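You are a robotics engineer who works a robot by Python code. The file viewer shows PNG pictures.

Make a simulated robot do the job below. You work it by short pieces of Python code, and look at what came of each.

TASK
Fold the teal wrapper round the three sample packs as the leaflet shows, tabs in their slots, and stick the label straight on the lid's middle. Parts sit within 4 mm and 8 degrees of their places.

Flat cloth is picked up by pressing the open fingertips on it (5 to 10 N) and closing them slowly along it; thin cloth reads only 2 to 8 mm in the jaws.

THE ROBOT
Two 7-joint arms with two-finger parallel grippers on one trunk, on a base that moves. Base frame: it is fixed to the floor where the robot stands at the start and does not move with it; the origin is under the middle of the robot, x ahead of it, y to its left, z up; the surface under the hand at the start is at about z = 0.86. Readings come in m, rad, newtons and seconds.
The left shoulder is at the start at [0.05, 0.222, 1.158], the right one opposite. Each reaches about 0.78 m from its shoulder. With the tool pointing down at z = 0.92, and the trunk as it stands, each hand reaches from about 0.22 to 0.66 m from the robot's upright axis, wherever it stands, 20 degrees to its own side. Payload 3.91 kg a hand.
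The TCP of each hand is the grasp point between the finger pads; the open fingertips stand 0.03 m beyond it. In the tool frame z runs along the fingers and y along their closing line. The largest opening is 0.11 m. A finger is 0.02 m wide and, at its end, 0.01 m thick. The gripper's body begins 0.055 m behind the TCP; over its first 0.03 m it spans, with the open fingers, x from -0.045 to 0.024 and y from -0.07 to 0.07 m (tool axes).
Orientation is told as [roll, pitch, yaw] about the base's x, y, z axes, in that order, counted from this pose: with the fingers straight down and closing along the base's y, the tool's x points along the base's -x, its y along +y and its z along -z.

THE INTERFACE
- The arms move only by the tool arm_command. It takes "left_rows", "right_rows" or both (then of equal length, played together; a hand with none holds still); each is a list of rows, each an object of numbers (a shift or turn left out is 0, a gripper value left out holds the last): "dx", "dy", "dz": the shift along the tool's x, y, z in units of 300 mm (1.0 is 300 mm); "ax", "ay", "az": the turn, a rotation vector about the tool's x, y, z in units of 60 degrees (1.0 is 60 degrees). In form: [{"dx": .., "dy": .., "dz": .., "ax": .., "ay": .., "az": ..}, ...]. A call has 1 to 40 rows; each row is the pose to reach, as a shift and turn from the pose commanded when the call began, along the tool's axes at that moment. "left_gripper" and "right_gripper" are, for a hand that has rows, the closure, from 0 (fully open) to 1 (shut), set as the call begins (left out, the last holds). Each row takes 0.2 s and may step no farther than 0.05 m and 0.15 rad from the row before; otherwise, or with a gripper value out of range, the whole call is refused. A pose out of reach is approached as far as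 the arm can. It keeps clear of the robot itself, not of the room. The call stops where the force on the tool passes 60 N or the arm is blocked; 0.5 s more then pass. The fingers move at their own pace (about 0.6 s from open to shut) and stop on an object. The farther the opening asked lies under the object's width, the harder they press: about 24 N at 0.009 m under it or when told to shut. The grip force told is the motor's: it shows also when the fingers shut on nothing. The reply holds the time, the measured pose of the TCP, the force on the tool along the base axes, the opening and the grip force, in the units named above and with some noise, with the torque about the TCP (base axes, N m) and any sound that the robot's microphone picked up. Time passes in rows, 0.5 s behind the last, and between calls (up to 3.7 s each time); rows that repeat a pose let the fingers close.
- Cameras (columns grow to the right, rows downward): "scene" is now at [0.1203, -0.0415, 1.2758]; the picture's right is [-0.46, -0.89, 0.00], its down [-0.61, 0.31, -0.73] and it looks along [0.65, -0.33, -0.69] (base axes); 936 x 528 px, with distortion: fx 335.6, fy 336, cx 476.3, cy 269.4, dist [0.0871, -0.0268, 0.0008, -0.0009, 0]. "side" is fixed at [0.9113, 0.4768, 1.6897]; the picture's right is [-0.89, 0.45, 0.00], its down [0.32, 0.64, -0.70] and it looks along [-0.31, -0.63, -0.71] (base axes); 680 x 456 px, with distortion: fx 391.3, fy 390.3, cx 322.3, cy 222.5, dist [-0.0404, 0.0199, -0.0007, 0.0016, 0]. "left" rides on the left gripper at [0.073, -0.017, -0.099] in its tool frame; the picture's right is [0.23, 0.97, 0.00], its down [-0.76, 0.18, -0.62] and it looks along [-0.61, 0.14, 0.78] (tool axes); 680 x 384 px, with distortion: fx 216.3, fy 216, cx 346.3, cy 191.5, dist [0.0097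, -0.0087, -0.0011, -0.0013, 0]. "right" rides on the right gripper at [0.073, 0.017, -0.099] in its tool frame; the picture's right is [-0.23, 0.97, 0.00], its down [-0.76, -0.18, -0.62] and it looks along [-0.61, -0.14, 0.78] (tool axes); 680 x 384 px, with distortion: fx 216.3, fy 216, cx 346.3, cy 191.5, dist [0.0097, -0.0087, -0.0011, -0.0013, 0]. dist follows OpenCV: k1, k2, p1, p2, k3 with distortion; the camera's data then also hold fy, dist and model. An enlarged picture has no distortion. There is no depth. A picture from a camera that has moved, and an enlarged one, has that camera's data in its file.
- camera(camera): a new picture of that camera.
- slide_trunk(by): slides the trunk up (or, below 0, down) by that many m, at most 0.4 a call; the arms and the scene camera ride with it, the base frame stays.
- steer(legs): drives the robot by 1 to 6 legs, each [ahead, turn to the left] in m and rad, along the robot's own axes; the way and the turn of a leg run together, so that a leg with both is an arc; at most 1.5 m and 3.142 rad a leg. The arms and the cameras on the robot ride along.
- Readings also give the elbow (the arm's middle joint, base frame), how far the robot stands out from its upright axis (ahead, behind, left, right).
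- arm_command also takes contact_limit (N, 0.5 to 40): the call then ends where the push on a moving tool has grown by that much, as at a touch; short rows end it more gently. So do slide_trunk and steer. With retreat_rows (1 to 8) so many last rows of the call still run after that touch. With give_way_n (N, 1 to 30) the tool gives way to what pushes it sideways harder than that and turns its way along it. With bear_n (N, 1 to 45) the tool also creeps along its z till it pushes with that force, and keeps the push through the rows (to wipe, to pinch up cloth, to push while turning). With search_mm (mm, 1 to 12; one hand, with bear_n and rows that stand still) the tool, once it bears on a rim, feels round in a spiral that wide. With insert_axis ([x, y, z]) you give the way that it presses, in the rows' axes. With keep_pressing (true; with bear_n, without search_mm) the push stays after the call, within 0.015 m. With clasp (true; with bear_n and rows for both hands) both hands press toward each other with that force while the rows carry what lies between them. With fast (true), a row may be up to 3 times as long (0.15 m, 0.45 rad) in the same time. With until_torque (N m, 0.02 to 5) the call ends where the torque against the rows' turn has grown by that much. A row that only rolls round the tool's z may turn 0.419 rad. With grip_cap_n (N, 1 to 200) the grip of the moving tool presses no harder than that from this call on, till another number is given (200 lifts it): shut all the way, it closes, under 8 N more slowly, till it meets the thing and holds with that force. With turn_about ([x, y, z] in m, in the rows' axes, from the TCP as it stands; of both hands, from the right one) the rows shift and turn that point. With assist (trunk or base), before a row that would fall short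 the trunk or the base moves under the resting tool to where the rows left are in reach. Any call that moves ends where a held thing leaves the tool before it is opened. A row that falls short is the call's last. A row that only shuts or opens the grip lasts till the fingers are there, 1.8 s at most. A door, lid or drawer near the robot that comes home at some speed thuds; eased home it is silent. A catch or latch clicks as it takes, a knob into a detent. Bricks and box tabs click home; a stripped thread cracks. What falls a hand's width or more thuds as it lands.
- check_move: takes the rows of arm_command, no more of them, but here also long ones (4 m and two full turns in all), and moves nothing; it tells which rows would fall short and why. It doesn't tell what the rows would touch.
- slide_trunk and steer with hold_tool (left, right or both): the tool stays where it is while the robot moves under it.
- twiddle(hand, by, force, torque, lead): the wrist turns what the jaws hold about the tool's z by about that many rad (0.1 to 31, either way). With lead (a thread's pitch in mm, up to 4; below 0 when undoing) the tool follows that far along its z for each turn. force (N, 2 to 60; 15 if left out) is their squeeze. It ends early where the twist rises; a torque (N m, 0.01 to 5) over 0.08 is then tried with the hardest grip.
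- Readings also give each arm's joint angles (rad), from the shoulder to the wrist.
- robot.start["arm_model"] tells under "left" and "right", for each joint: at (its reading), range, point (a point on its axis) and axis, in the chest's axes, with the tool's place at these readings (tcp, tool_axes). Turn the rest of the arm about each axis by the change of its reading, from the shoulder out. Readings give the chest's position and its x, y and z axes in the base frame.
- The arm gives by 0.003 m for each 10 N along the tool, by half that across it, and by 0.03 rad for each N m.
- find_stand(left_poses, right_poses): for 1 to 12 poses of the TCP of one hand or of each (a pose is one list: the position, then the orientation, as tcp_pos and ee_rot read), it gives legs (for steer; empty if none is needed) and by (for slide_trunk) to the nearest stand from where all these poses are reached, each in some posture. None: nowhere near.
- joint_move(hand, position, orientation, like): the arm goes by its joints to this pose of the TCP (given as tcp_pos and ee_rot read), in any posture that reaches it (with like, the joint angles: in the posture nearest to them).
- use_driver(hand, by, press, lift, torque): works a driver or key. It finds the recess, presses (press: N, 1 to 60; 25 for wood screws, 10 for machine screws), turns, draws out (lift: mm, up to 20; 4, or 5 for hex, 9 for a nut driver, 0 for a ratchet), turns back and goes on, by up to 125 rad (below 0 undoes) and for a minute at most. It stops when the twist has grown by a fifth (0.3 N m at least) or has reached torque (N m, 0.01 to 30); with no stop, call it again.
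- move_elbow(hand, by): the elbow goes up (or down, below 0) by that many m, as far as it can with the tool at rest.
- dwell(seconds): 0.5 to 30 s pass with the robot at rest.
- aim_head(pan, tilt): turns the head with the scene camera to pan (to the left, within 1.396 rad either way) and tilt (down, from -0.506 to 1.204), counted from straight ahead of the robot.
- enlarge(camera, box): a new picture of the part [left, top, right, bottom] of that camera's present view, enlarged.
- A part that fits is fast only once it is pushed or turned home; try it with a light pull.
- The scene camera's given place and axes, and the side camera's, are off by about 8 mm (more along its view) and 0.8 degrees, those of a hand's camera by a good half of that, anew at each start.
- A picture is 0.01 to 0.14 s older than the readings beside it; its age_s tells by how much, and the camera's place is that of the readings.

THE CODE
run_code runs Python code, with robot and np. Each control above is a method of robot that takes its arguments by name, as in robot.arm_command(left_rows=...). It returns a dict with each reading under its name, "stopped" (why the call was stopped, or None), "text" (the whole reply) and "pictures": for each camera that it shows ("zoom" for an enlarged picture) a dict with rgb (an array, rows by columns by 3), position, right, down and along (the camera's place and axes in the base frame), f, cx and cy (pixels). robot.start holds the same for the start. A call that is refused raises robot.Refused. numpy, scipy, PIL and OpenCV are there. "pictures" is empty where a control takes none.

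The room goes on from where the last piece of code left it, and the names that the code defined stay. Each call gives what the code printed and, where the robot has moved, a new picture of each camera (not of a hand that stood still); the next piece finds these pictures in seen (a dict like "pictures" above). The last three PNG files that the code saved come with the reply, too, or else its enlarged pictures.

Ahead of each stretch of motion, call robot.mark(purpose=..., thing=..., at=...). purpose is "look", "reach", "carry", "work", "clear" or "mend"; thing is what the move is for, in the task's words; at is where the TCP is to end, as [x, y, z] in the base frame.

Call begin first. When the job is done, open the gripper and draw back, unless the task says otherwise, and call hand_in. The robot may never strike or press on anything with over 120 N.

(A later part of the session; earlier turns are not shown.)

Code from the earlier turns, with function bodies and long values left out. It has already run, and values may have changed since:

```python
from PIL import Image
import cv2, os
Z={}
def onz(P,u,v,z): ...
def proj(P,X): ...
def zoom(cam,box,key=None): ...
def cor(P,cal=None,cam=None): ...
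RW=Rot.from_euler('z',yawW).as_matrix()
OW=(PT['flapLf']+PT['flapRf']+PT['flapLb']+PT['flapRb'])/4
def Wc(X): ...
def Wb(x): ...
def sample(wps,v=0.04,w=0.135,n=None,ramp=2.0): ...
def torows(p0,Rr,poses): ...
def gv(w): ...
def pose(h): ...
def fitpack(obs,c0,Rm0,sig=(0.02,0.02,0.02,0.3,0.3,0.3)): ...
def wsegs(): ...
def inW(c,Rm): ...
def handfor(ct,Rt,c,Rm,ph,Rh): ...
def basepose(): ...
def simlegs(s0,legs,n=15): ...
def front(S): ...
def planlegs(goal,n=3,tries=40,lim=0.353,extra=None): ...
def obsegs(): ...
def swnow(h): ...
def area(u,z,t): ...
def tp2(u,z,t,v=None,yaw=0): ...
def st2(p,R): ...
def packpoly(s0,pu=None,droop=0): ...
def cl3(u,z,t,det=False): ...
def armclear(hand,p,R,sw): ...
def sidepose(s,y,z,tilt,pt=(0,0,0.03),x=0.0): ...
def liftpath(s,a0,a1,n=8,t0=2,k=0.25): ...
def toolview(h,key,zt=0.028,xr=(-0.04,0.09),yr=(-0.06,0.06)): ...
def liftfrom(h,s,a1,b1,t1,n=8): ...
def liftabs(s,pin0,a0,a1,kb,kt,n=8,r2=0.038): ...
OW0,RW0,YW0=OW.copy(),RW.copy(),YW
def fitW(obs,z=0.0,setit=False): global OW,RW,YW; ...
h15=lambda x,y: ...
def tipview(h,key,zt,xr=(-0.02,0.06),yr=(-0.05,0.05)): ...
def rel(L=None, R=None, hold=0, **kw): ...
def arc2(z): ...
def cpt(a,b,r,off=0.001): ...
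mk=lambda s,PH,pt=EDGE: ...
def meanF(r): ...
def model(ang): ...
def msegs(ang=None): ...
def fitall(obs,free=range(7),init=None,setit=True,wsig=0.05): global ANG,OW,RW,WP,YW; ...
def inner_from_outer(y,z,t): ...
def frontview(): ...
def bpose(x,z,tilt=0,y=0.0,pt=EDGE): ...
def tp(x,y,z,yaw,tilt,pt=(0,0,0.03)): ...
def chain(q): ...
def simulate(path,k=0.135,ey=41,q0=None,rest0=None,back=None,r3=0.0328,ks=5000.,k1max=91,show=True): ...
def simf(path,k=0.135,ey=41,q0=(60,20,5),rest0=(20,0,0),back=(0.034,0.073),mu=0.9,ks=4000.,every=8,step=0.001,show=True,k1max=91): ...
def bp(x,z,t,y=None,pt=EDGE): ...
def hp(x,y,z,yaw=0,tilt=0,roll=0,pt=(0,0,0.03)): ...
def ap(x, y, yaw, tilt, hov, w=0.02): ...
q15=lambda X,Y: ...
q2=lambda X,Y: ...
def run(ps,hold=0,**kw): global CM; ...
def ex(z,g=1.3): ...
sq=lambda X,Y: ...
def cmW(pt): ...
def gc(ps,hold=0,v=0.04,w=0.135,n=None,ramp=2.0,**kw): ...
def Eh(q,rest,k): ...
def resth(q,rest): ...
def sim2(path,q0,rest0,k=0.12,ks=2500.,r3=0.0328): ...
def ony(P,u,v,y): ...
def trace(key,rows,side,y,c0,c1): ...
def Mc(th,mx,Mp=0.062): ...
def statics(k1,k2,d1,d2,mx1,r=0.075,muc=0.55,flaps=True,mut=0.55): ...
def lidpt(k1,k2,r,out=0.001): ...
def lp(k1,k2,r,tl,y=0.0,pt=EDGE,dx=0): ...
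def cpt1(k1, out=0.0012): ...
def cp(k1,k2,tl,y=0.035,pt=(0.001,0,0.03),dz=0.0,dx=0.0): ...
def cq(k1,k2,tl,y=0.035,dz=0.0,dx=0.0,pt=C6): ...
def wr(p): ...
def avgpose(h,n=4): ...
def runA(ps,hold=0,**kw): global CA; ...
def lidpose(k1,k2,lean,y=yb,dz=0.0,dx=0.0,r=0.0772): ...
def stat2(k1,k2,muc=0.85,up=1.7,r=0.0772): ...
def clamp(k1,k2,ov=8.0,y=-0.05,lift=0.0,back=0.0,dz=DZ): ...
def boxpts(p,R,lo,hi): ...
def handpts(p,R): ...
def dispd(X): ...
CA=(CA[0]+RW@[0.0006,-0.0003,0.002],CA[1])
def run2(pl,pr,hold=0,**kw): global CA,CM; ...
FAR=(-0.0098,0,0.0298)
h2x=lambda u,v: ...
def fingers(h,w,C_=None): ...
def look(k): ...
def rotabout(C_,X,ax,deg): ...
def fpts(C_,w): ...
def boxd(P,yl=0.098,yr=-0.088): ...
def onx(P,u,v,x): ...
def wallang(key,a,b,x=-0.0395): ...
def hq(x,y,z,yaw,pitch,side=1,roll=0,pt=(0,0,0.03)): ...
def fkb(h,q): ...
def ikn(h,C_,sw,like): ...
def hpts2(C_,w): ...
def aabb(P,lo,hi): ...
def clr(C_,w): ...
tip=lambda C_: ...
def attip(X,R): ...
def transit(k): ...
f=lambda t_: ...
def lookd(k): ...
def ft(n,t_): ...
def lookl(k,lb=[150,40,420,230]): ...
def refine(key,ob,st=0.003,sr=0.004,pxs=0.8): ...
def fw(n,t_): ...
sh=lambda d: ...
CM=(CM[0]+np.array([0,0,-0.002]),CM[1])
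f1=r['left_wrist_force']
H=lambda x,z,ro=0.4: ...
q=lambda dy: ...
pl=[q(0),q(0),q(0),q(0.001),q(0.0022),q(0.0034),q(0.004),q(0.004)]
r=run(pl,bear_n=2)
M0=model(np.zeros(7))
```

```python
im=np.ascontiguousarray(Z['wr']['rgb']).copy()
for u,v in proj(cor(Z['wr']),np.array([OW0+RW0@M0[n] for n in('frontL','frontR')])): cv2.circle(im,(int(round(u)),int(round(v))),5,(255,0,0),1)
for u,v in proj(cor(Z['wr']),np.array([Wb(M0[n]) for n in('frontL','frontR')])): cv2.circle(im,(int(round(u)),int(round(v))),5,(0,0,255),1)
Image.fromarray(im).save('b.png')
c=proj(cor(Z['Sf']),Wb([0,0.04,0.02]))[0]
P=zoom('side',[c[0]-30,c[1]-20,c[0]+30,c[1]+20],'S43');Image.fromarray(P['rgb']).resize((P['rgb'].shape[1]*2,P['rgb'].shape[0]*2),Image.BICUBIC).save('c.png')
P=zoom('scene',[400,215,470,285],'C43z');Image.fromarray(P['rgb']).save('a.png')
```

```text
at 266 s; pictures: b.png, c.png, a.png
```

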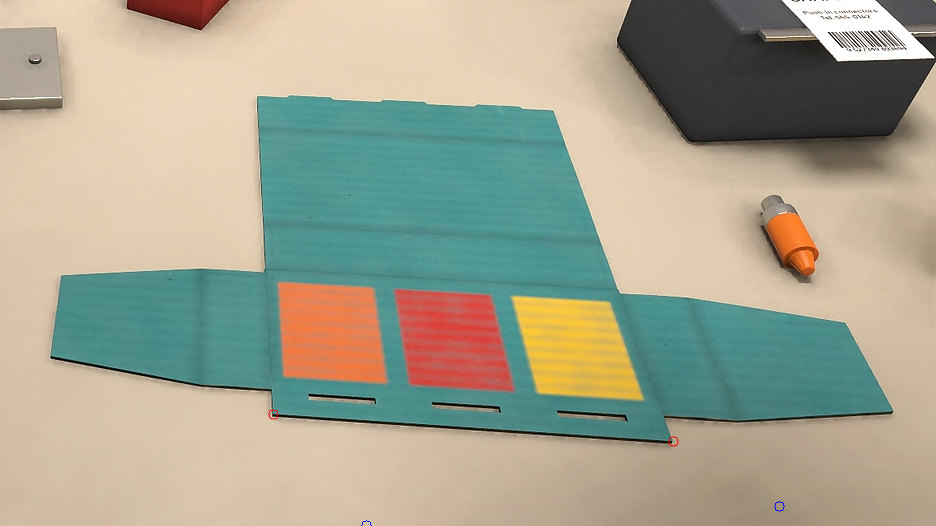

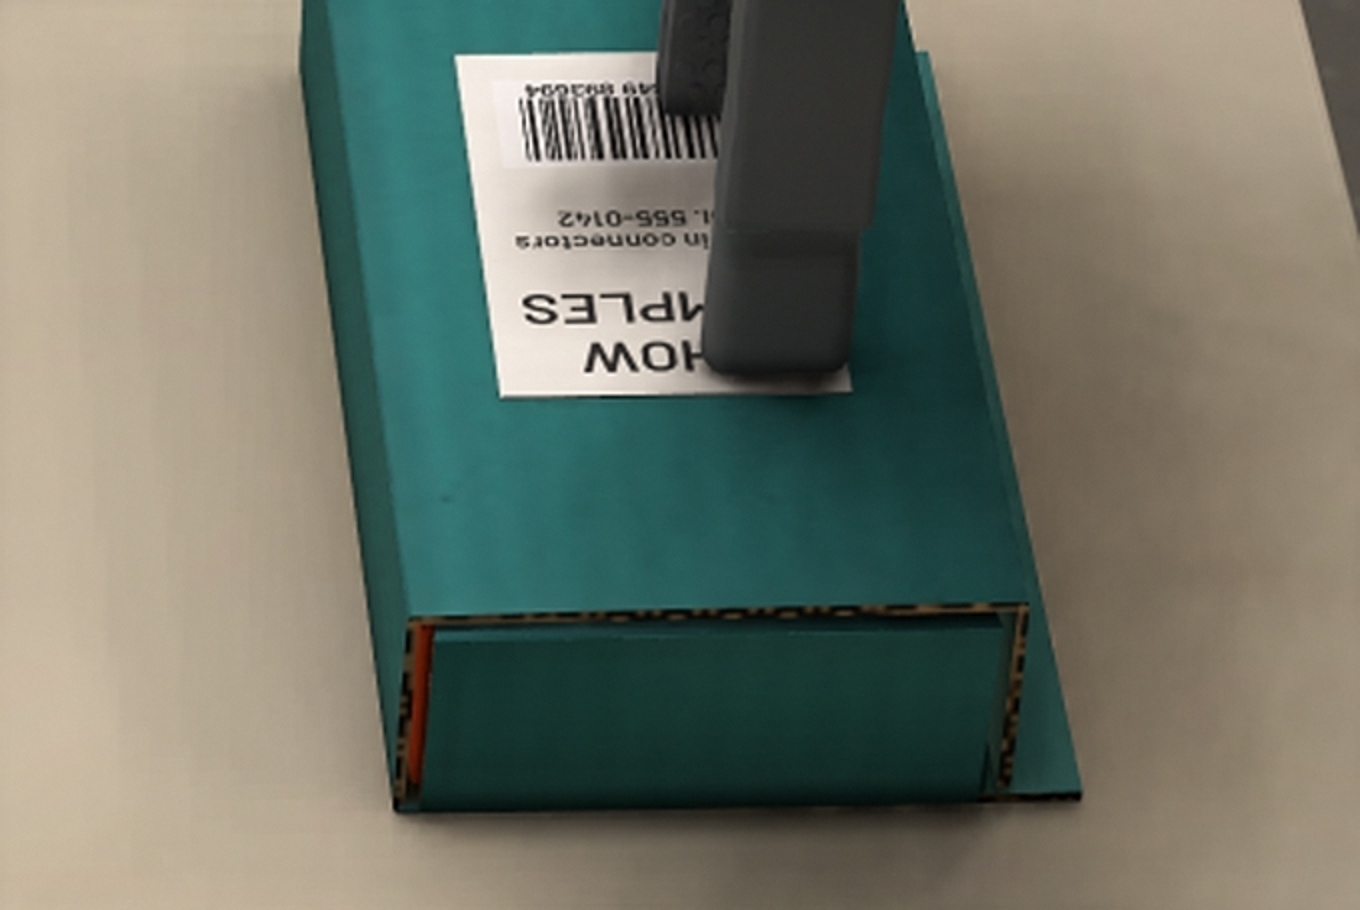

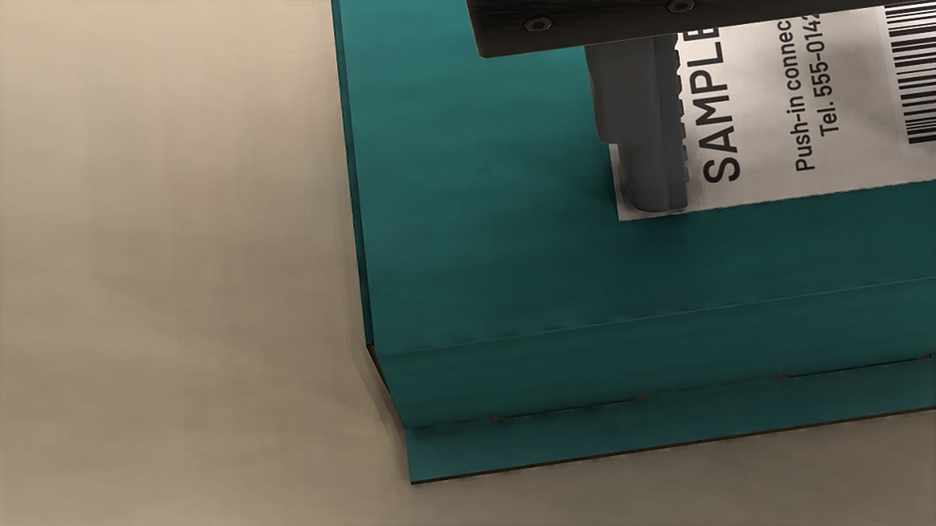

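```python
CM=(CM[0]+np.array([0,0,0.0009]),CM[1])
wb=[hp(-0.015,0.004,0.047,0,0,0),hp(-0.045,0.002,0.053,0,1,0),hp(-0.070,0.002,0.040,0,2,0),hp(-0.0605,0.002,0.014,0,1,0,FAR),hp(-0.058,0.002,0.0008,0,0,0,FAR)]
pl=sample([CM]+wb,v=0.012,ramp=2.0)
AF=hq(0.0,-0.165,0.16,88,28,-1)
pa=sample([CA,hq(0.001,-0.10,0.095,90,20,-1),AF],n=len(pl))
print(len(pl),[round(float(boxd(fpts(q_,0.05),yl=0.089))*1e3,1) for q_ in pl])
robot.mark(purpose='reach',thing='teal wrapper, to slide it back from the table edge',at=[float(x) for x in wb[-1][0]])
r=run2(pl,pa)
if r is not None and r['stopped'] is None and abs(r['left_wrist_force'][2])<4:
    e=hp(-0.035,0.002,0.0008,0,0,0,FAR)
    pl=sample([CM,e],v=0.004,ramp=2.0)
    robot.mark(purpose='mend',thing='teal wrapper, to slide it back from the table edge',at=[float(x) for x in e[0]])
    r=run2(pl,[CA],right_gripper=0.0,contact_limit=8)
P=zoom('left',[170,80,520,278],'L44');Image.fromarray(P['rgb']).resize((P['rgb'].shape[1]*2,P['rgb'].shape[0]*2),Image.BICUBIC).save('a.png')
P=zoom('side',[c[0]-34,c[1]-24,c[0]+32,c[1]+20],'S44');Image.fromarray(P['rgb']).resize((P['rgb'].shape[1]*2,P['rgb'].shape[0]*2),Image.BICUBIC).save('c.png')
```

```text
12 [2.8, 10.8, 14.0, 15.6, 15.8, 13.4, 15.0, 15.4, 15.6, 15.5, 13.8, 13.1]
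t 268.6 stopped: None
left T [ 0.3922 -0.2081  0.8906] rot [-0.001, 0.003, -0.431] F [-0.6, 0.1, 0.4] M [0.01, -0.02, 0.01] w 0.0494 gf 0.1 elb [0.5092 0.0393 1.1776]
right T [ 0.4604 -0.4018  1.0342] rot [-1.081, -0.002, 2.676] F [-0.2, 0.0, 0.2] M [0.02, 0.03, 0.01] w 0.0087 gf 0.0 elb [ 0.2171 -0.6748  1.2423]
  > left joints allow a turn about the tool's z of: [2.094, -4.712]
  > right joints allow a turn about the tool's z of: [3.316, -2.967]
  > stops so far: 1
{}
left tip [-68.    2.3  -0.4] cmd-meas [ 0.1 -0.3  1. ]
right tip [  -0.1 -165.   160. ] cmd-meas [ 0. -0.  0.]
t 271.1 stopped: None
left T [ 0.4165 -0.2074  0.8909] rot [-0.003, 0.002, -0.431] F [0.0, 0.2, 1.0] M [-0.01, 0.02, 0.01] w 0.0495 gf 0.1 elb [0.5092 0.0469 1.181 ]
right T [ 0.4603 -0.4019  1.0342] rot [-1.081, -0.002, 2.676] F [-0.5, -0.2, -0.3] M [-0.02, -0.01, 0.01] w 0.1099 gf 0.0 elb [ 0.2171 -0.6748  1.2423]
  > left joints allow a turn about the tool's z of: [1.92, -4.712]
  > right joints allow a turn about the tool's z of: [3.316, -2.967]
  > stops so far: 1
{}
left tip [-44.1   0.9   0.9] cmd-meas [-0.8  1.  -0.3]
right tip [  -0.1 -165.   160. ] cmd-meas [ 0. -0. -0.]
at 271 s; pictures: scene, right, left, side, a.png, c.png
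```

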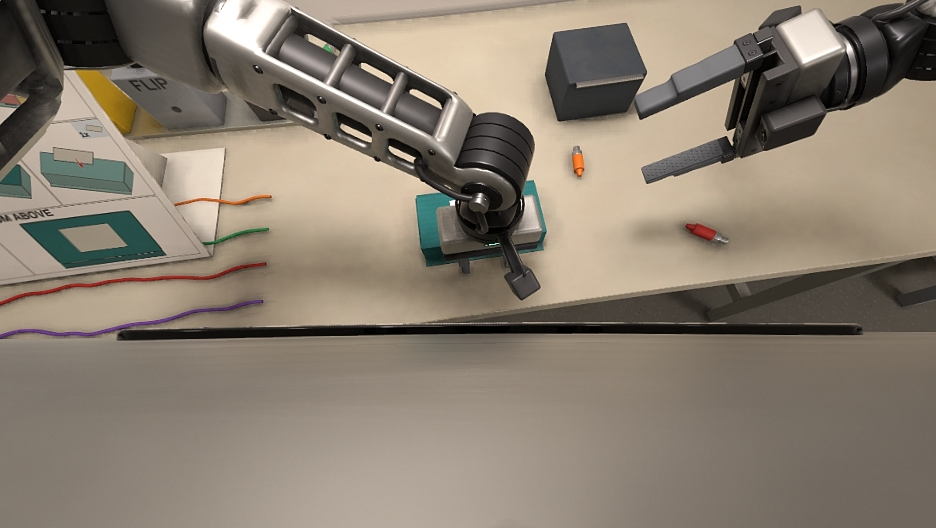

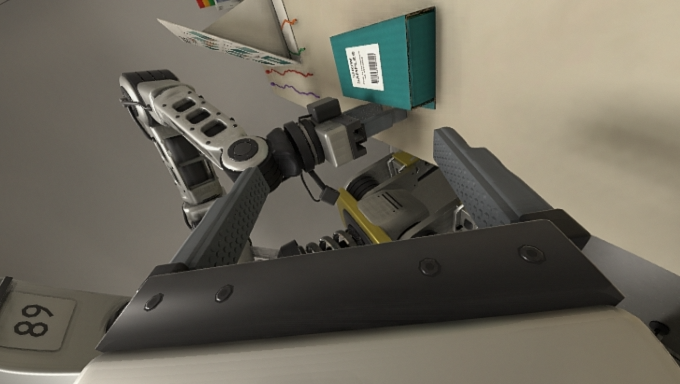

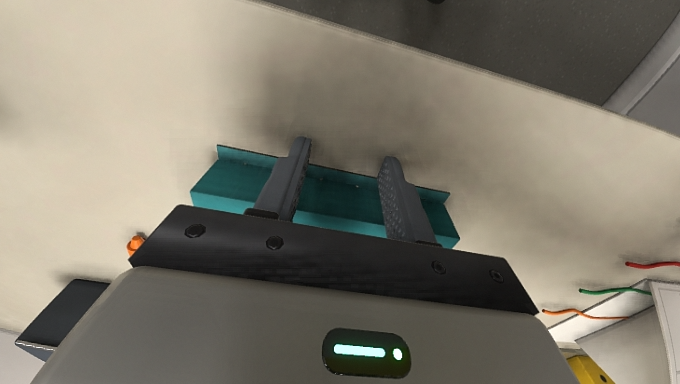

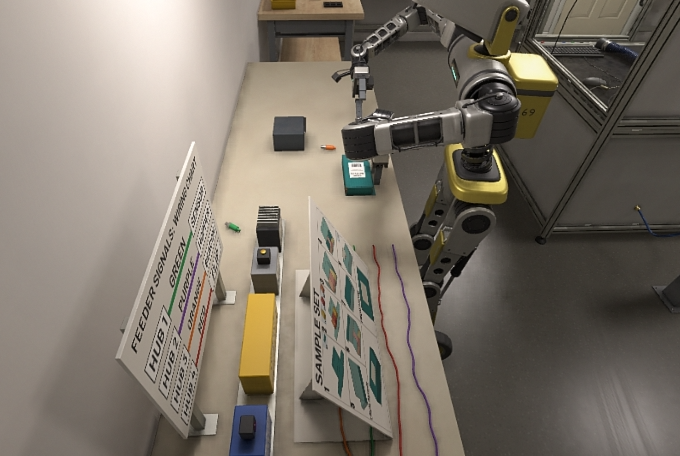

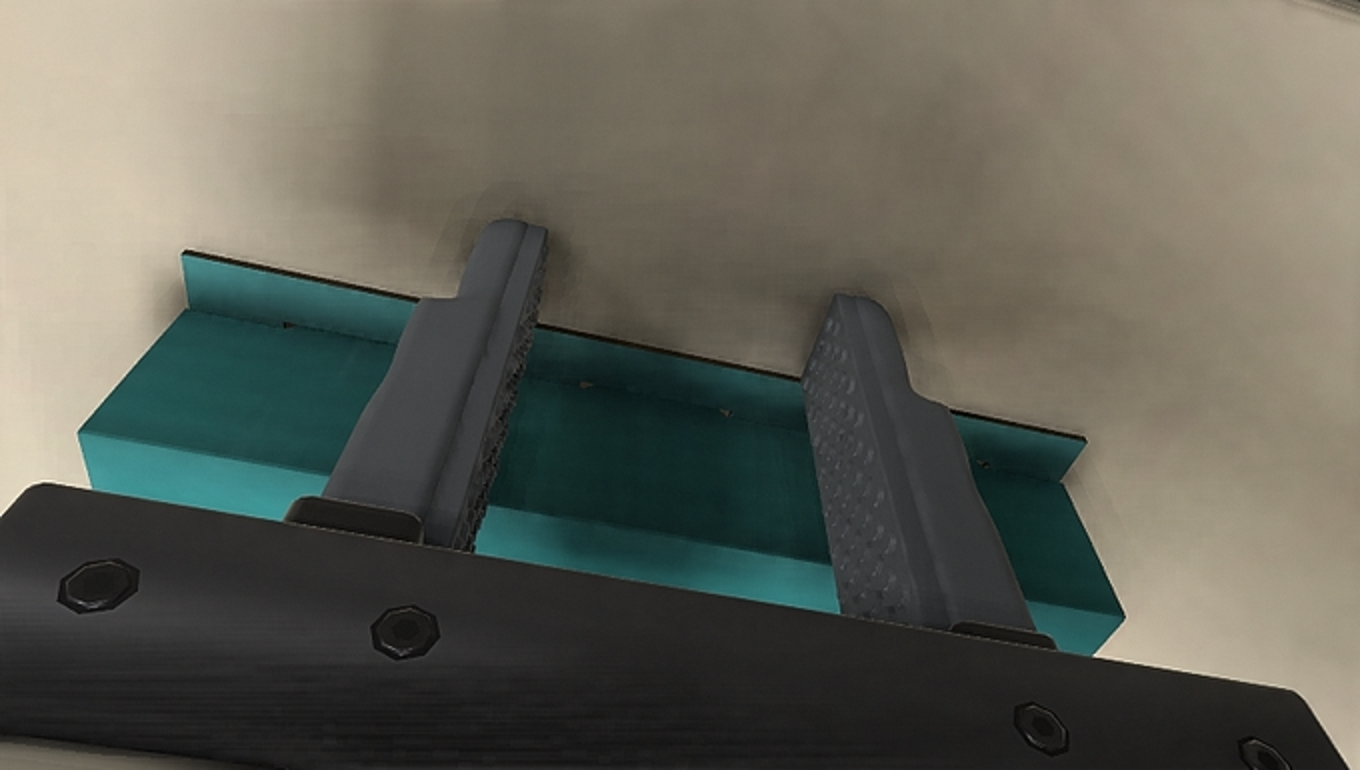

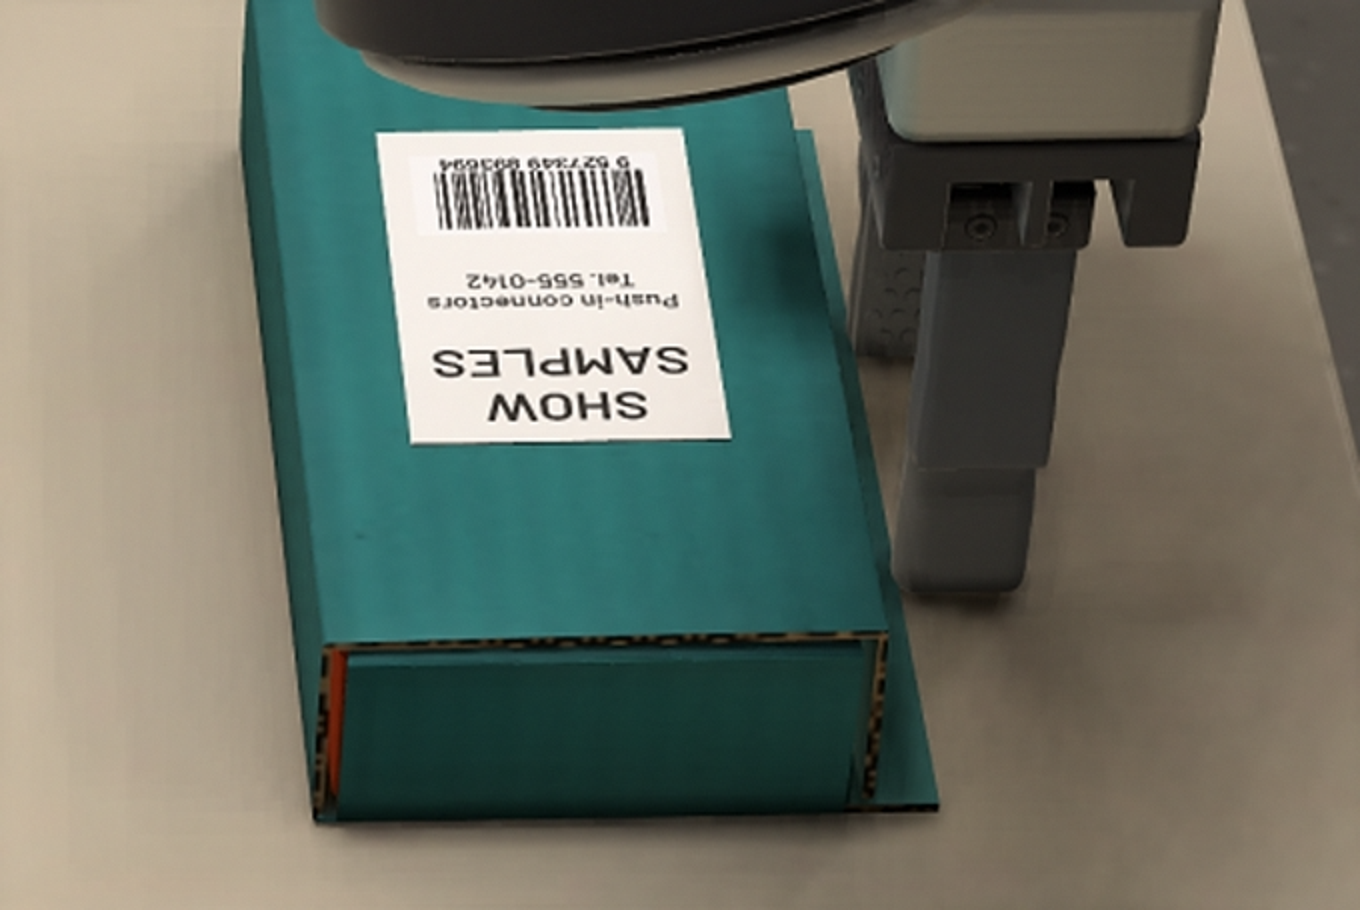

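```python
BF=hp(-0.01,0.165,0.14,0,0,-8)
wb=[hp(-0.041,0.002,0.005,0,0,0,FAR),hp(-0.044,0.010,0.030,0,0,0,FAR),hp(-0.045,0.06,0.085,0,0,-3),BF]
pl=sample([CM]+wb,v=0.022,ramp=3.0)
t=robot.check_move(left_rows=torows(*CM,pl))['text'];print(len(pl),t,[np.round(armclear('left',*q_,swnow('left'))[3],3) for q_ in wb],[(tip(q_)*1e3).round().tolist() for q_ in pl[:5]])
if t.startswith('every'):
    robot.mark(purpose='clear',thing='teal wrapper',at=[float(x) for x in BF[0]])
    r=run(pl[:3]);r=run(pl[3:],left_gripper=0.0)
P=zoom('scene',[400,170,570,280],'C45');Image.fromarray(P['rgb']).save('b.png')
P=zoom('left',[120,20,360,200],'L45');Image.fromarray(P['rgb']).resize((P['rgb'].shape[1]*2,P['rgb'].shape[0]*2),Image.BICUBIC).save('a.png')
P=zoom('right',[300,0,480,120],'R45');Image.fromarray(P['rgb']).resize((P['rgb'].shape[1]*2,P['rgb'].shape[0]*2),Image.BICUBIC).save('c.png')
```

```text
14 every row is in reach [np.float64(0.182), np.float64(0.179), np.float64(0.165), np.float64(0.228)] [[-48.0, 2.0, 2.0], [-52.0, 4.0, 11.0], [-54.0, 9.0, 28.0], [-54.0, 20.0, 47.0], [-52.0, 34.0, 63.0]]
t 272.1 stopped: None
left T [ 0.406  -0.1986  0.9192] rot [-0.003, 0.002, -0.431] F [-0.5, 0.8, 0.0] M [-0.02, 0.01, 0.01] w 0.0495 gf 0.0 elb [0.5162 0.0533 1.1977]
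  > left joints allow a turn about the tool's z of: [1.92, -4.538]
  > stops so far: 1
{}
L,R finger [array([-66.3,  35.3,  29.5]), array([-66.4, -15.7,  29.7])] cmd-meas [ 2.9 -0.5 -0.7]
t 274.6 stopped: None
left T [ 0.4505 -0.0405  1.0309] rot [-0.137, 0.0, -0.434] F [-0.5, 0.3, -0.3] M [-0.02, -0.02, 0.01] w 0.1102 gf 0.1 elb [0.4255 0.2685 1.2658]
  > left joints allow a turn about the tool's z of: [1.396, -4.538]
  > stops so far: 1
{}
L,R finger [array([-20.2, 189. , 137. ]), array([-20.4, 138.5, 144.1])] cmd-meas [ 0.5  1.4 -0. ]
at 275 s; pictures: scene, left, side, b.png, a.png, c.png
```

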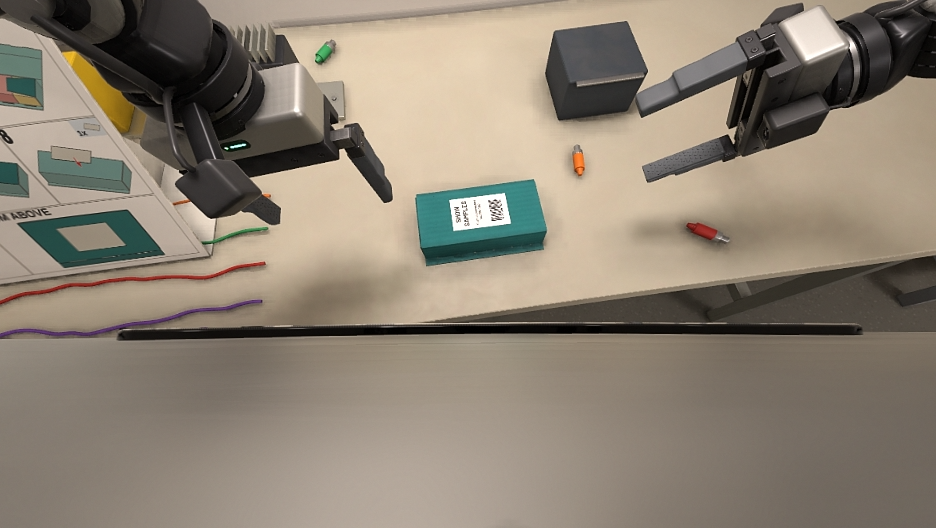

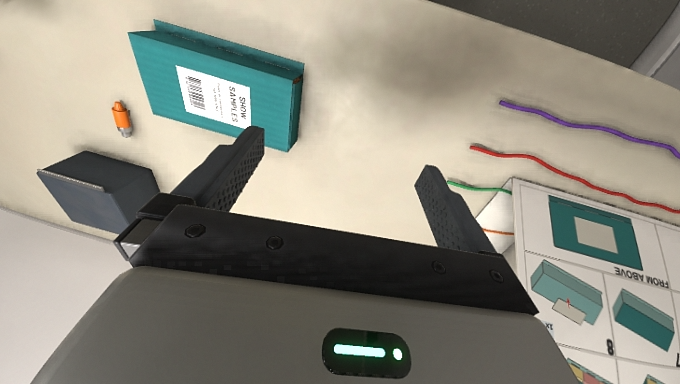

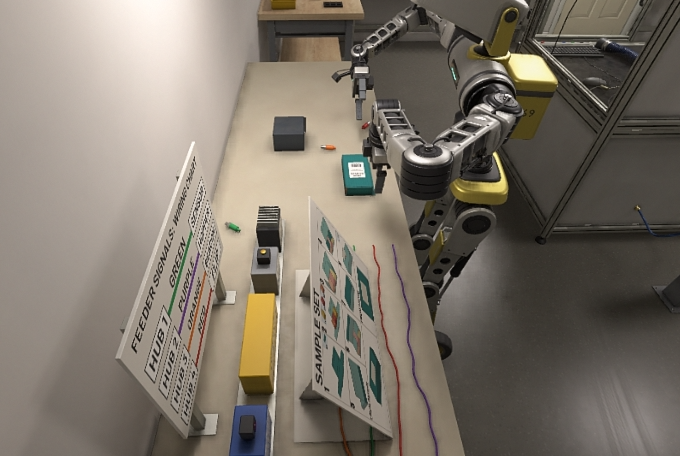

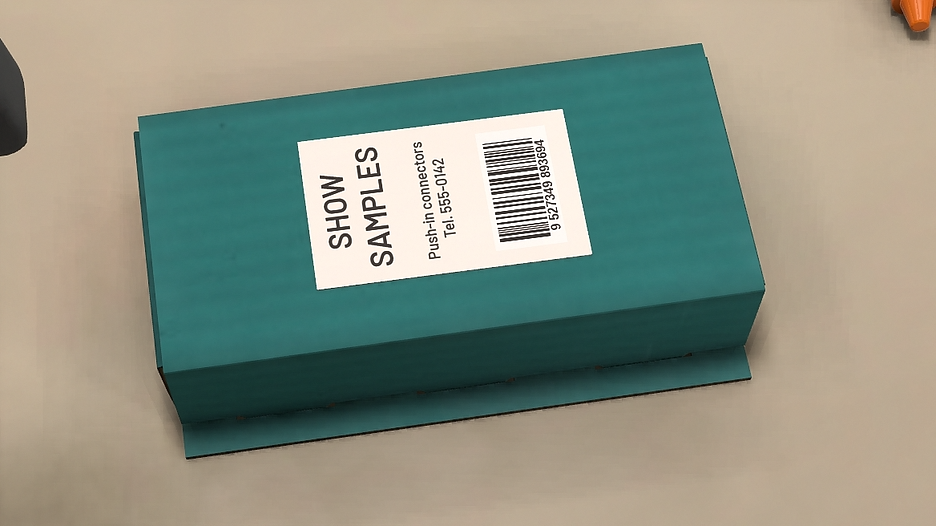

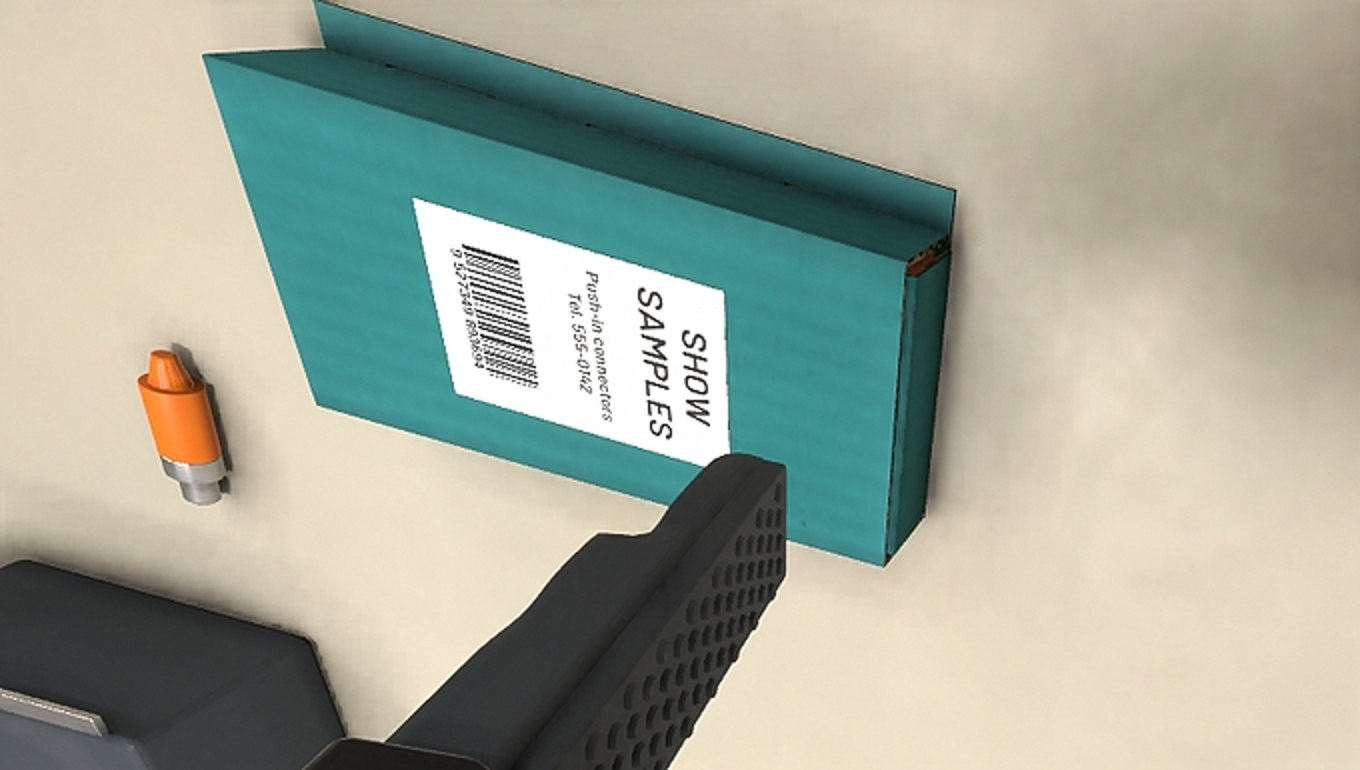

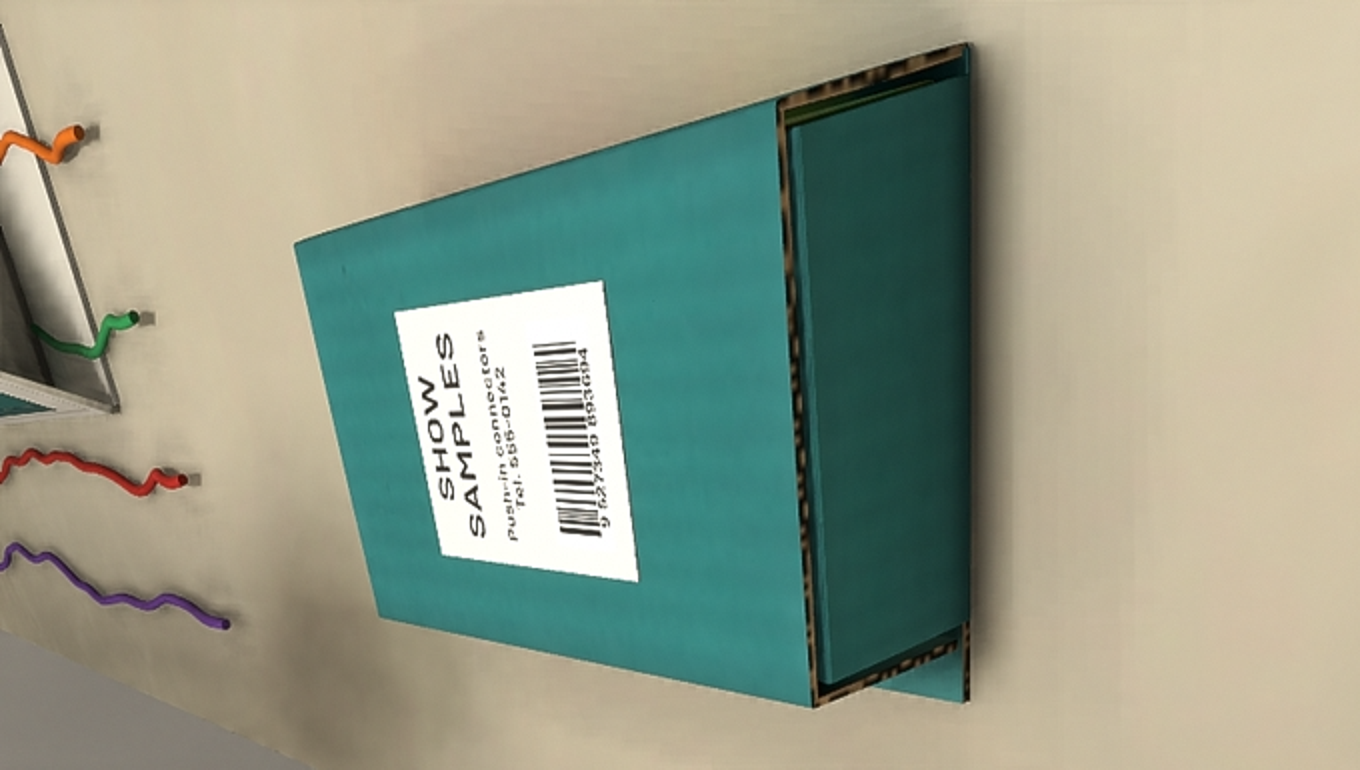

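```python
Hm=cv2.getPerspectiveTransform(np.float32([(138,116),(703,43),(765,291),(165,373)]),np.float32([(43.5,86.7),(43.5,-86.7),(-43.5,-86.7),(-43.5,86.7)]))
q=cv2.perspectiveTransform(np.float32([[(298,141),(562,109),(592,254),(317,289)]]),Hm)[0].astype(float);d=(q[0]+q[3]-q[1]-q[2])/2
print('label',q.round(1).tolist(),'centre',q.mean(0).round(1),'turn',np.degrees(np.arctan2(-d[0],d[1])).round(1))
# packs through the gaps (pictures from before the slide, in that frame)
Pl=refine('L35z',{'frontL':h2x(822,199),'k2Lo':h2x(444,611)},sr=0.002)
print('orange side foot',[(Wc(onz(Pl,*h2x(*a_),Wb([0,0,0.0005])[2]))*1e3).round(1) for a_ in((611,543),(604,572))])
Pr=refine('R39',{'k1Lo':h2x(432,97),'k1Ro':h2x(836,201),'k0Lo':h2x(583,50),'k0Ro':h2x(1168,91)})
print('yellow side foot',[(Wc(onz(Pr,*h2x(*a_),Wb([0,0,0.0005])[2]))*1e3).round(1) for a_ in((1108,126),(1109,139))])
obs={'C45':{'frontL':(186,457),'frontR':(750,377),'k1Lo':(138,116),'k1Ro':(703,43),'k2Ro':(765,291),'k2Lo':(165,373),'cLfo':(157,367),'cLbo':(133,132),'cRbo':(708,57),'cRfo':(765,284)}}
fitall(obs,free=[0,2,4,5],init={0:88},setit=False)
obs={'R45':{'k1Lo':h2x(294,243),'k2Lo':h2x(379,616),'k1Ro':h2x(778,100),'k2Ro':h2x(814,708),'frontR':h2x(963,701),'cRbo':h2x(800,128),'cRfo':h2x(829,683)}}
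fitall(obs,free=[2,4,5],setit=False)
P=zoom('side',[c[0]-34,c[1]-28,c[0]+32,c[1]+16],'S45');Image.fromarray(P['rgb']).resize((P['rgb'].shape[1]*2,P['rgb'].shape[0]*2),Image.BICUBIC).save('c.png')
P=zoom('scene',[420,232,555,275],'C46');Image.fromarray(np.clip(P['rgb']*1.5,0,255).astype(np.uint8)).save('b.png')
```

```text
label [[27.4, 40.1], [26.5, -39.9], [-24.0, -39.7], [-23.3, 40.8]] centre [1.7 0.3] turn -0.6
L35z dt [ 0.4  0.3 -2.6] dr [ 0.1  -0.15 -0.05] res [ 0.8  0.9 -0.7 -0.8]
orange side foot [array([-37.9,  82.7,   0.5]), array([-36.6,  82.9,   0.5])]
R39 dt [ 0.9 -2.9  1.2] dr [-0.6   0.    0.17] res [-1.   0.5 -0.5  0.7  2.  -0.4  0.  -0.8]
yellow side foot [array([ 40.6, -81.5,   0.5]), array([ 39.4, -81.8,   0.5])]
shift [-24.8 -22.7] yaw 8.13 ang [87.9 86.5 89.3 91.7 90.  89.4 88.2] res [-0.8, -0.4, 2.0, 0.3, -0.4, -0.8, -0.4, -0.9, 1.6, 0.2, -1.9, 1.1, -0.4, 0.2, 0.5, -0.3, -0.3, -0.0, 0.2, -0.3]
shift [-24.7 -19.6] yaw 7.91 ang [89.  86.5 89.  91.7 89.7 90.  88.2] res [0.3, -1.4, 1.5, 0.4, -1.2, -0.1, -0.5, 1.0, 0.8, -0.2, -0.7, 0.2, 0.9, -0.0]
at 275 s; pictures: c.png, b.png
```

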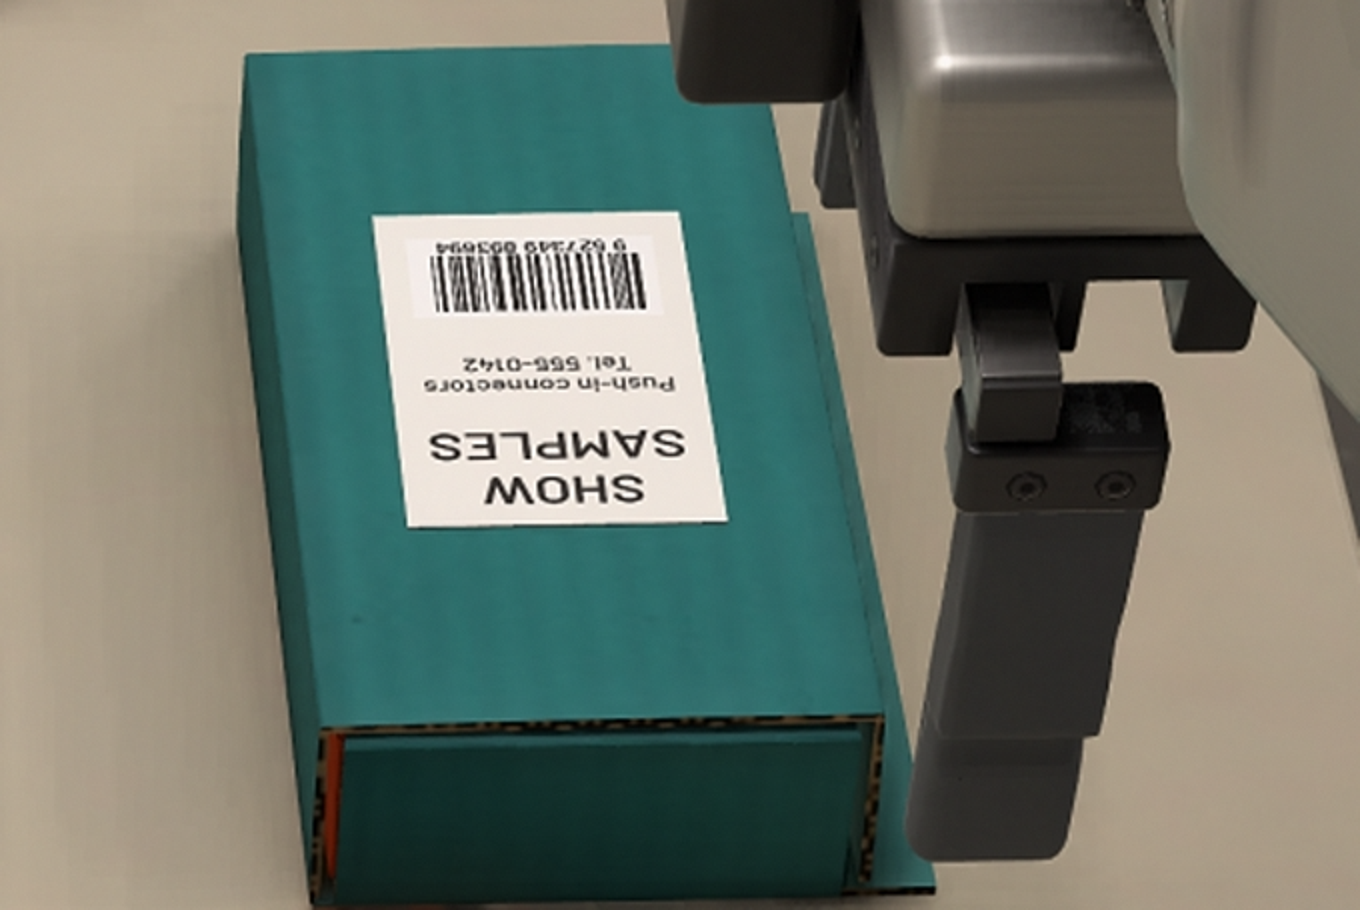

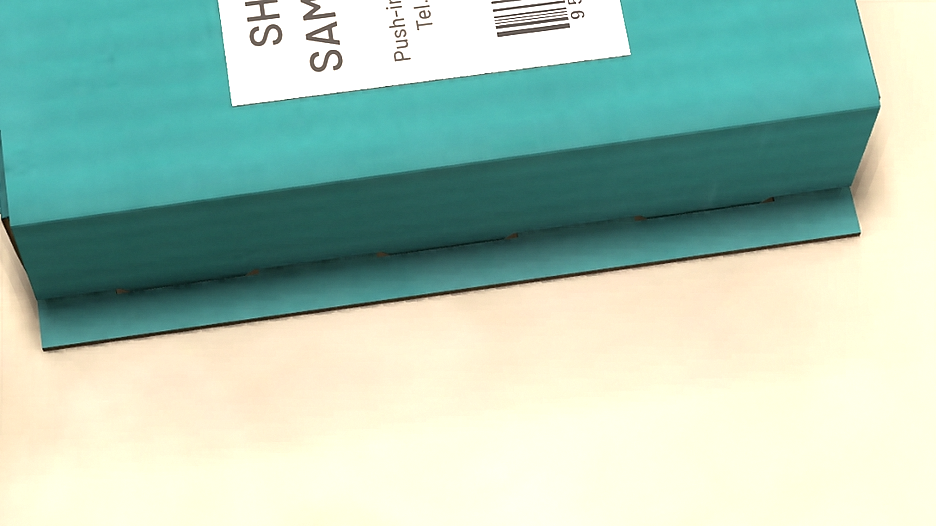

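```python
P=cor(Z['wr']);W0=lambda X:RW0.T@(X-OW0)
for n,cs in dict(orange=[(278,282),(374,287),(388,383),(283,378)],red=[(394,289),(492,295),(515,392),(410,386)],yellow=[(511,296),(611,301),(644,401),(535,394)],base=[(273,414),(672,441)],slotL=[(309,395),(376,399)],slotR=[(557,411),(627,416)]).items():
    q=np.array([W0(onz(P,u,v,OW0[2])) for u,v in cs])*1e3;print(n,q[:,:2].round(1).tolist(),q.mean(0).round(1))
im=Z['R39']['rgb'][20:130,400:600].astype(float);Image.fromarray(np.clip(im*2.2,0,255).astype(np.uint8)).resize((1200,660),Image.BICUBIC).save('a.png')
P=zoom('right',[400,2,445,30],'R46');Image.fromarray(np.clip(P['rgb']*2.0,0,255).astype(np.uint8)).resize((P['rgb'].shape[1]*2,P['rgb'].shape[0]*2),Image.BICUBIC).save('c.png')
```

```text
orange [[32.9, 80.9], [33.4, 33.6], [-30.9, 33.5], [-32.1, 81.2]] [ 0.8 57.3 -0. ]
red [[32.8, 23.8], [32.7, -23.7], [-31.4, -23.2], [-31.9, 23.7]] [0.6 0.2 0. ]
yellow [[32.8, -32.9], [33.5, -80.9], [-31.7, -79.9], [-31.8, -32.0]] [  0.7 -56.4  -0. ]
base [[-54.4, 86.6], [-54.4, -86.0]] [-54.4   0.3  -0. ]
slotL [[-41.5, 69.9], [-41.3, 40.0]] [-41.4  55.    0. ]
slotR [[-41.3, -39.8], [-41.5, -70.1]] [-41.4 -54.9   0. ]
at 275 s; pictures: a.png, c.png
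```

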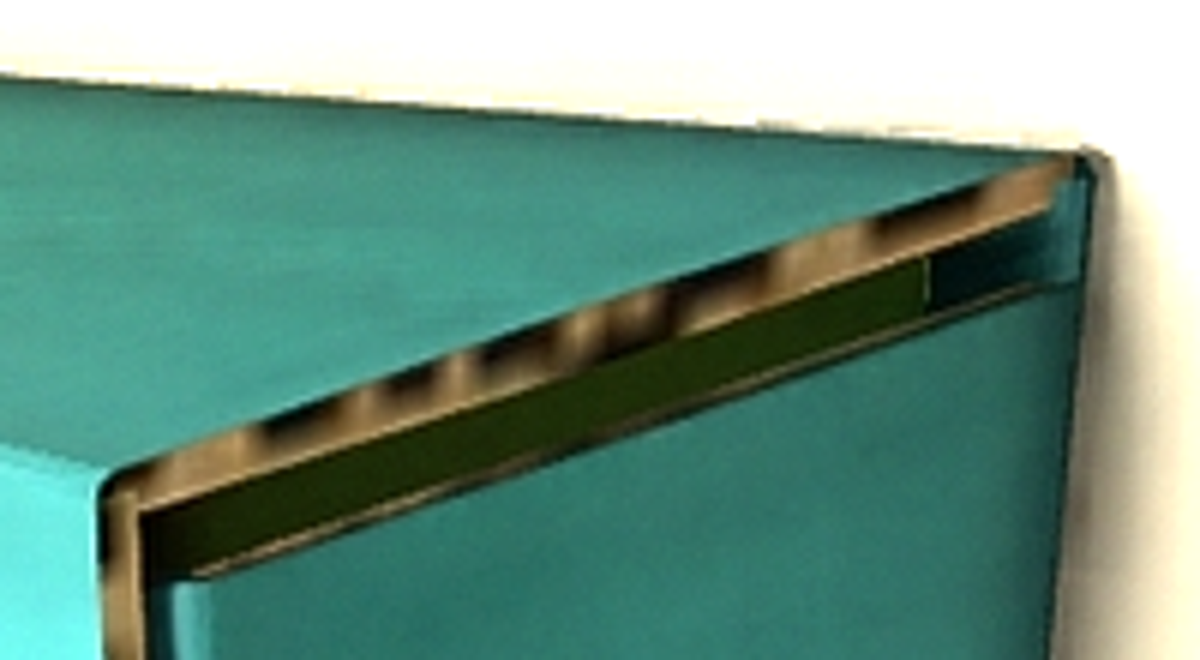

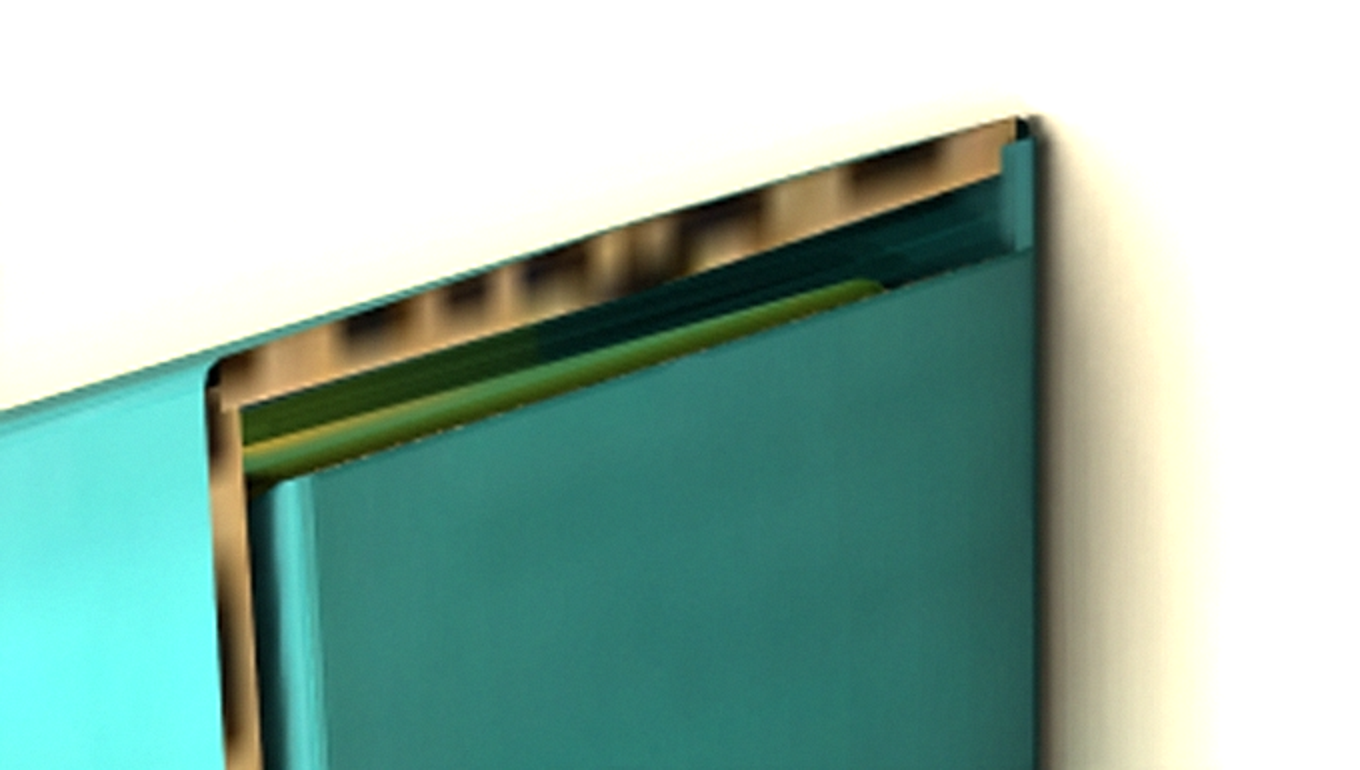

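Request:
hand_in()

```text
Handed in.
```

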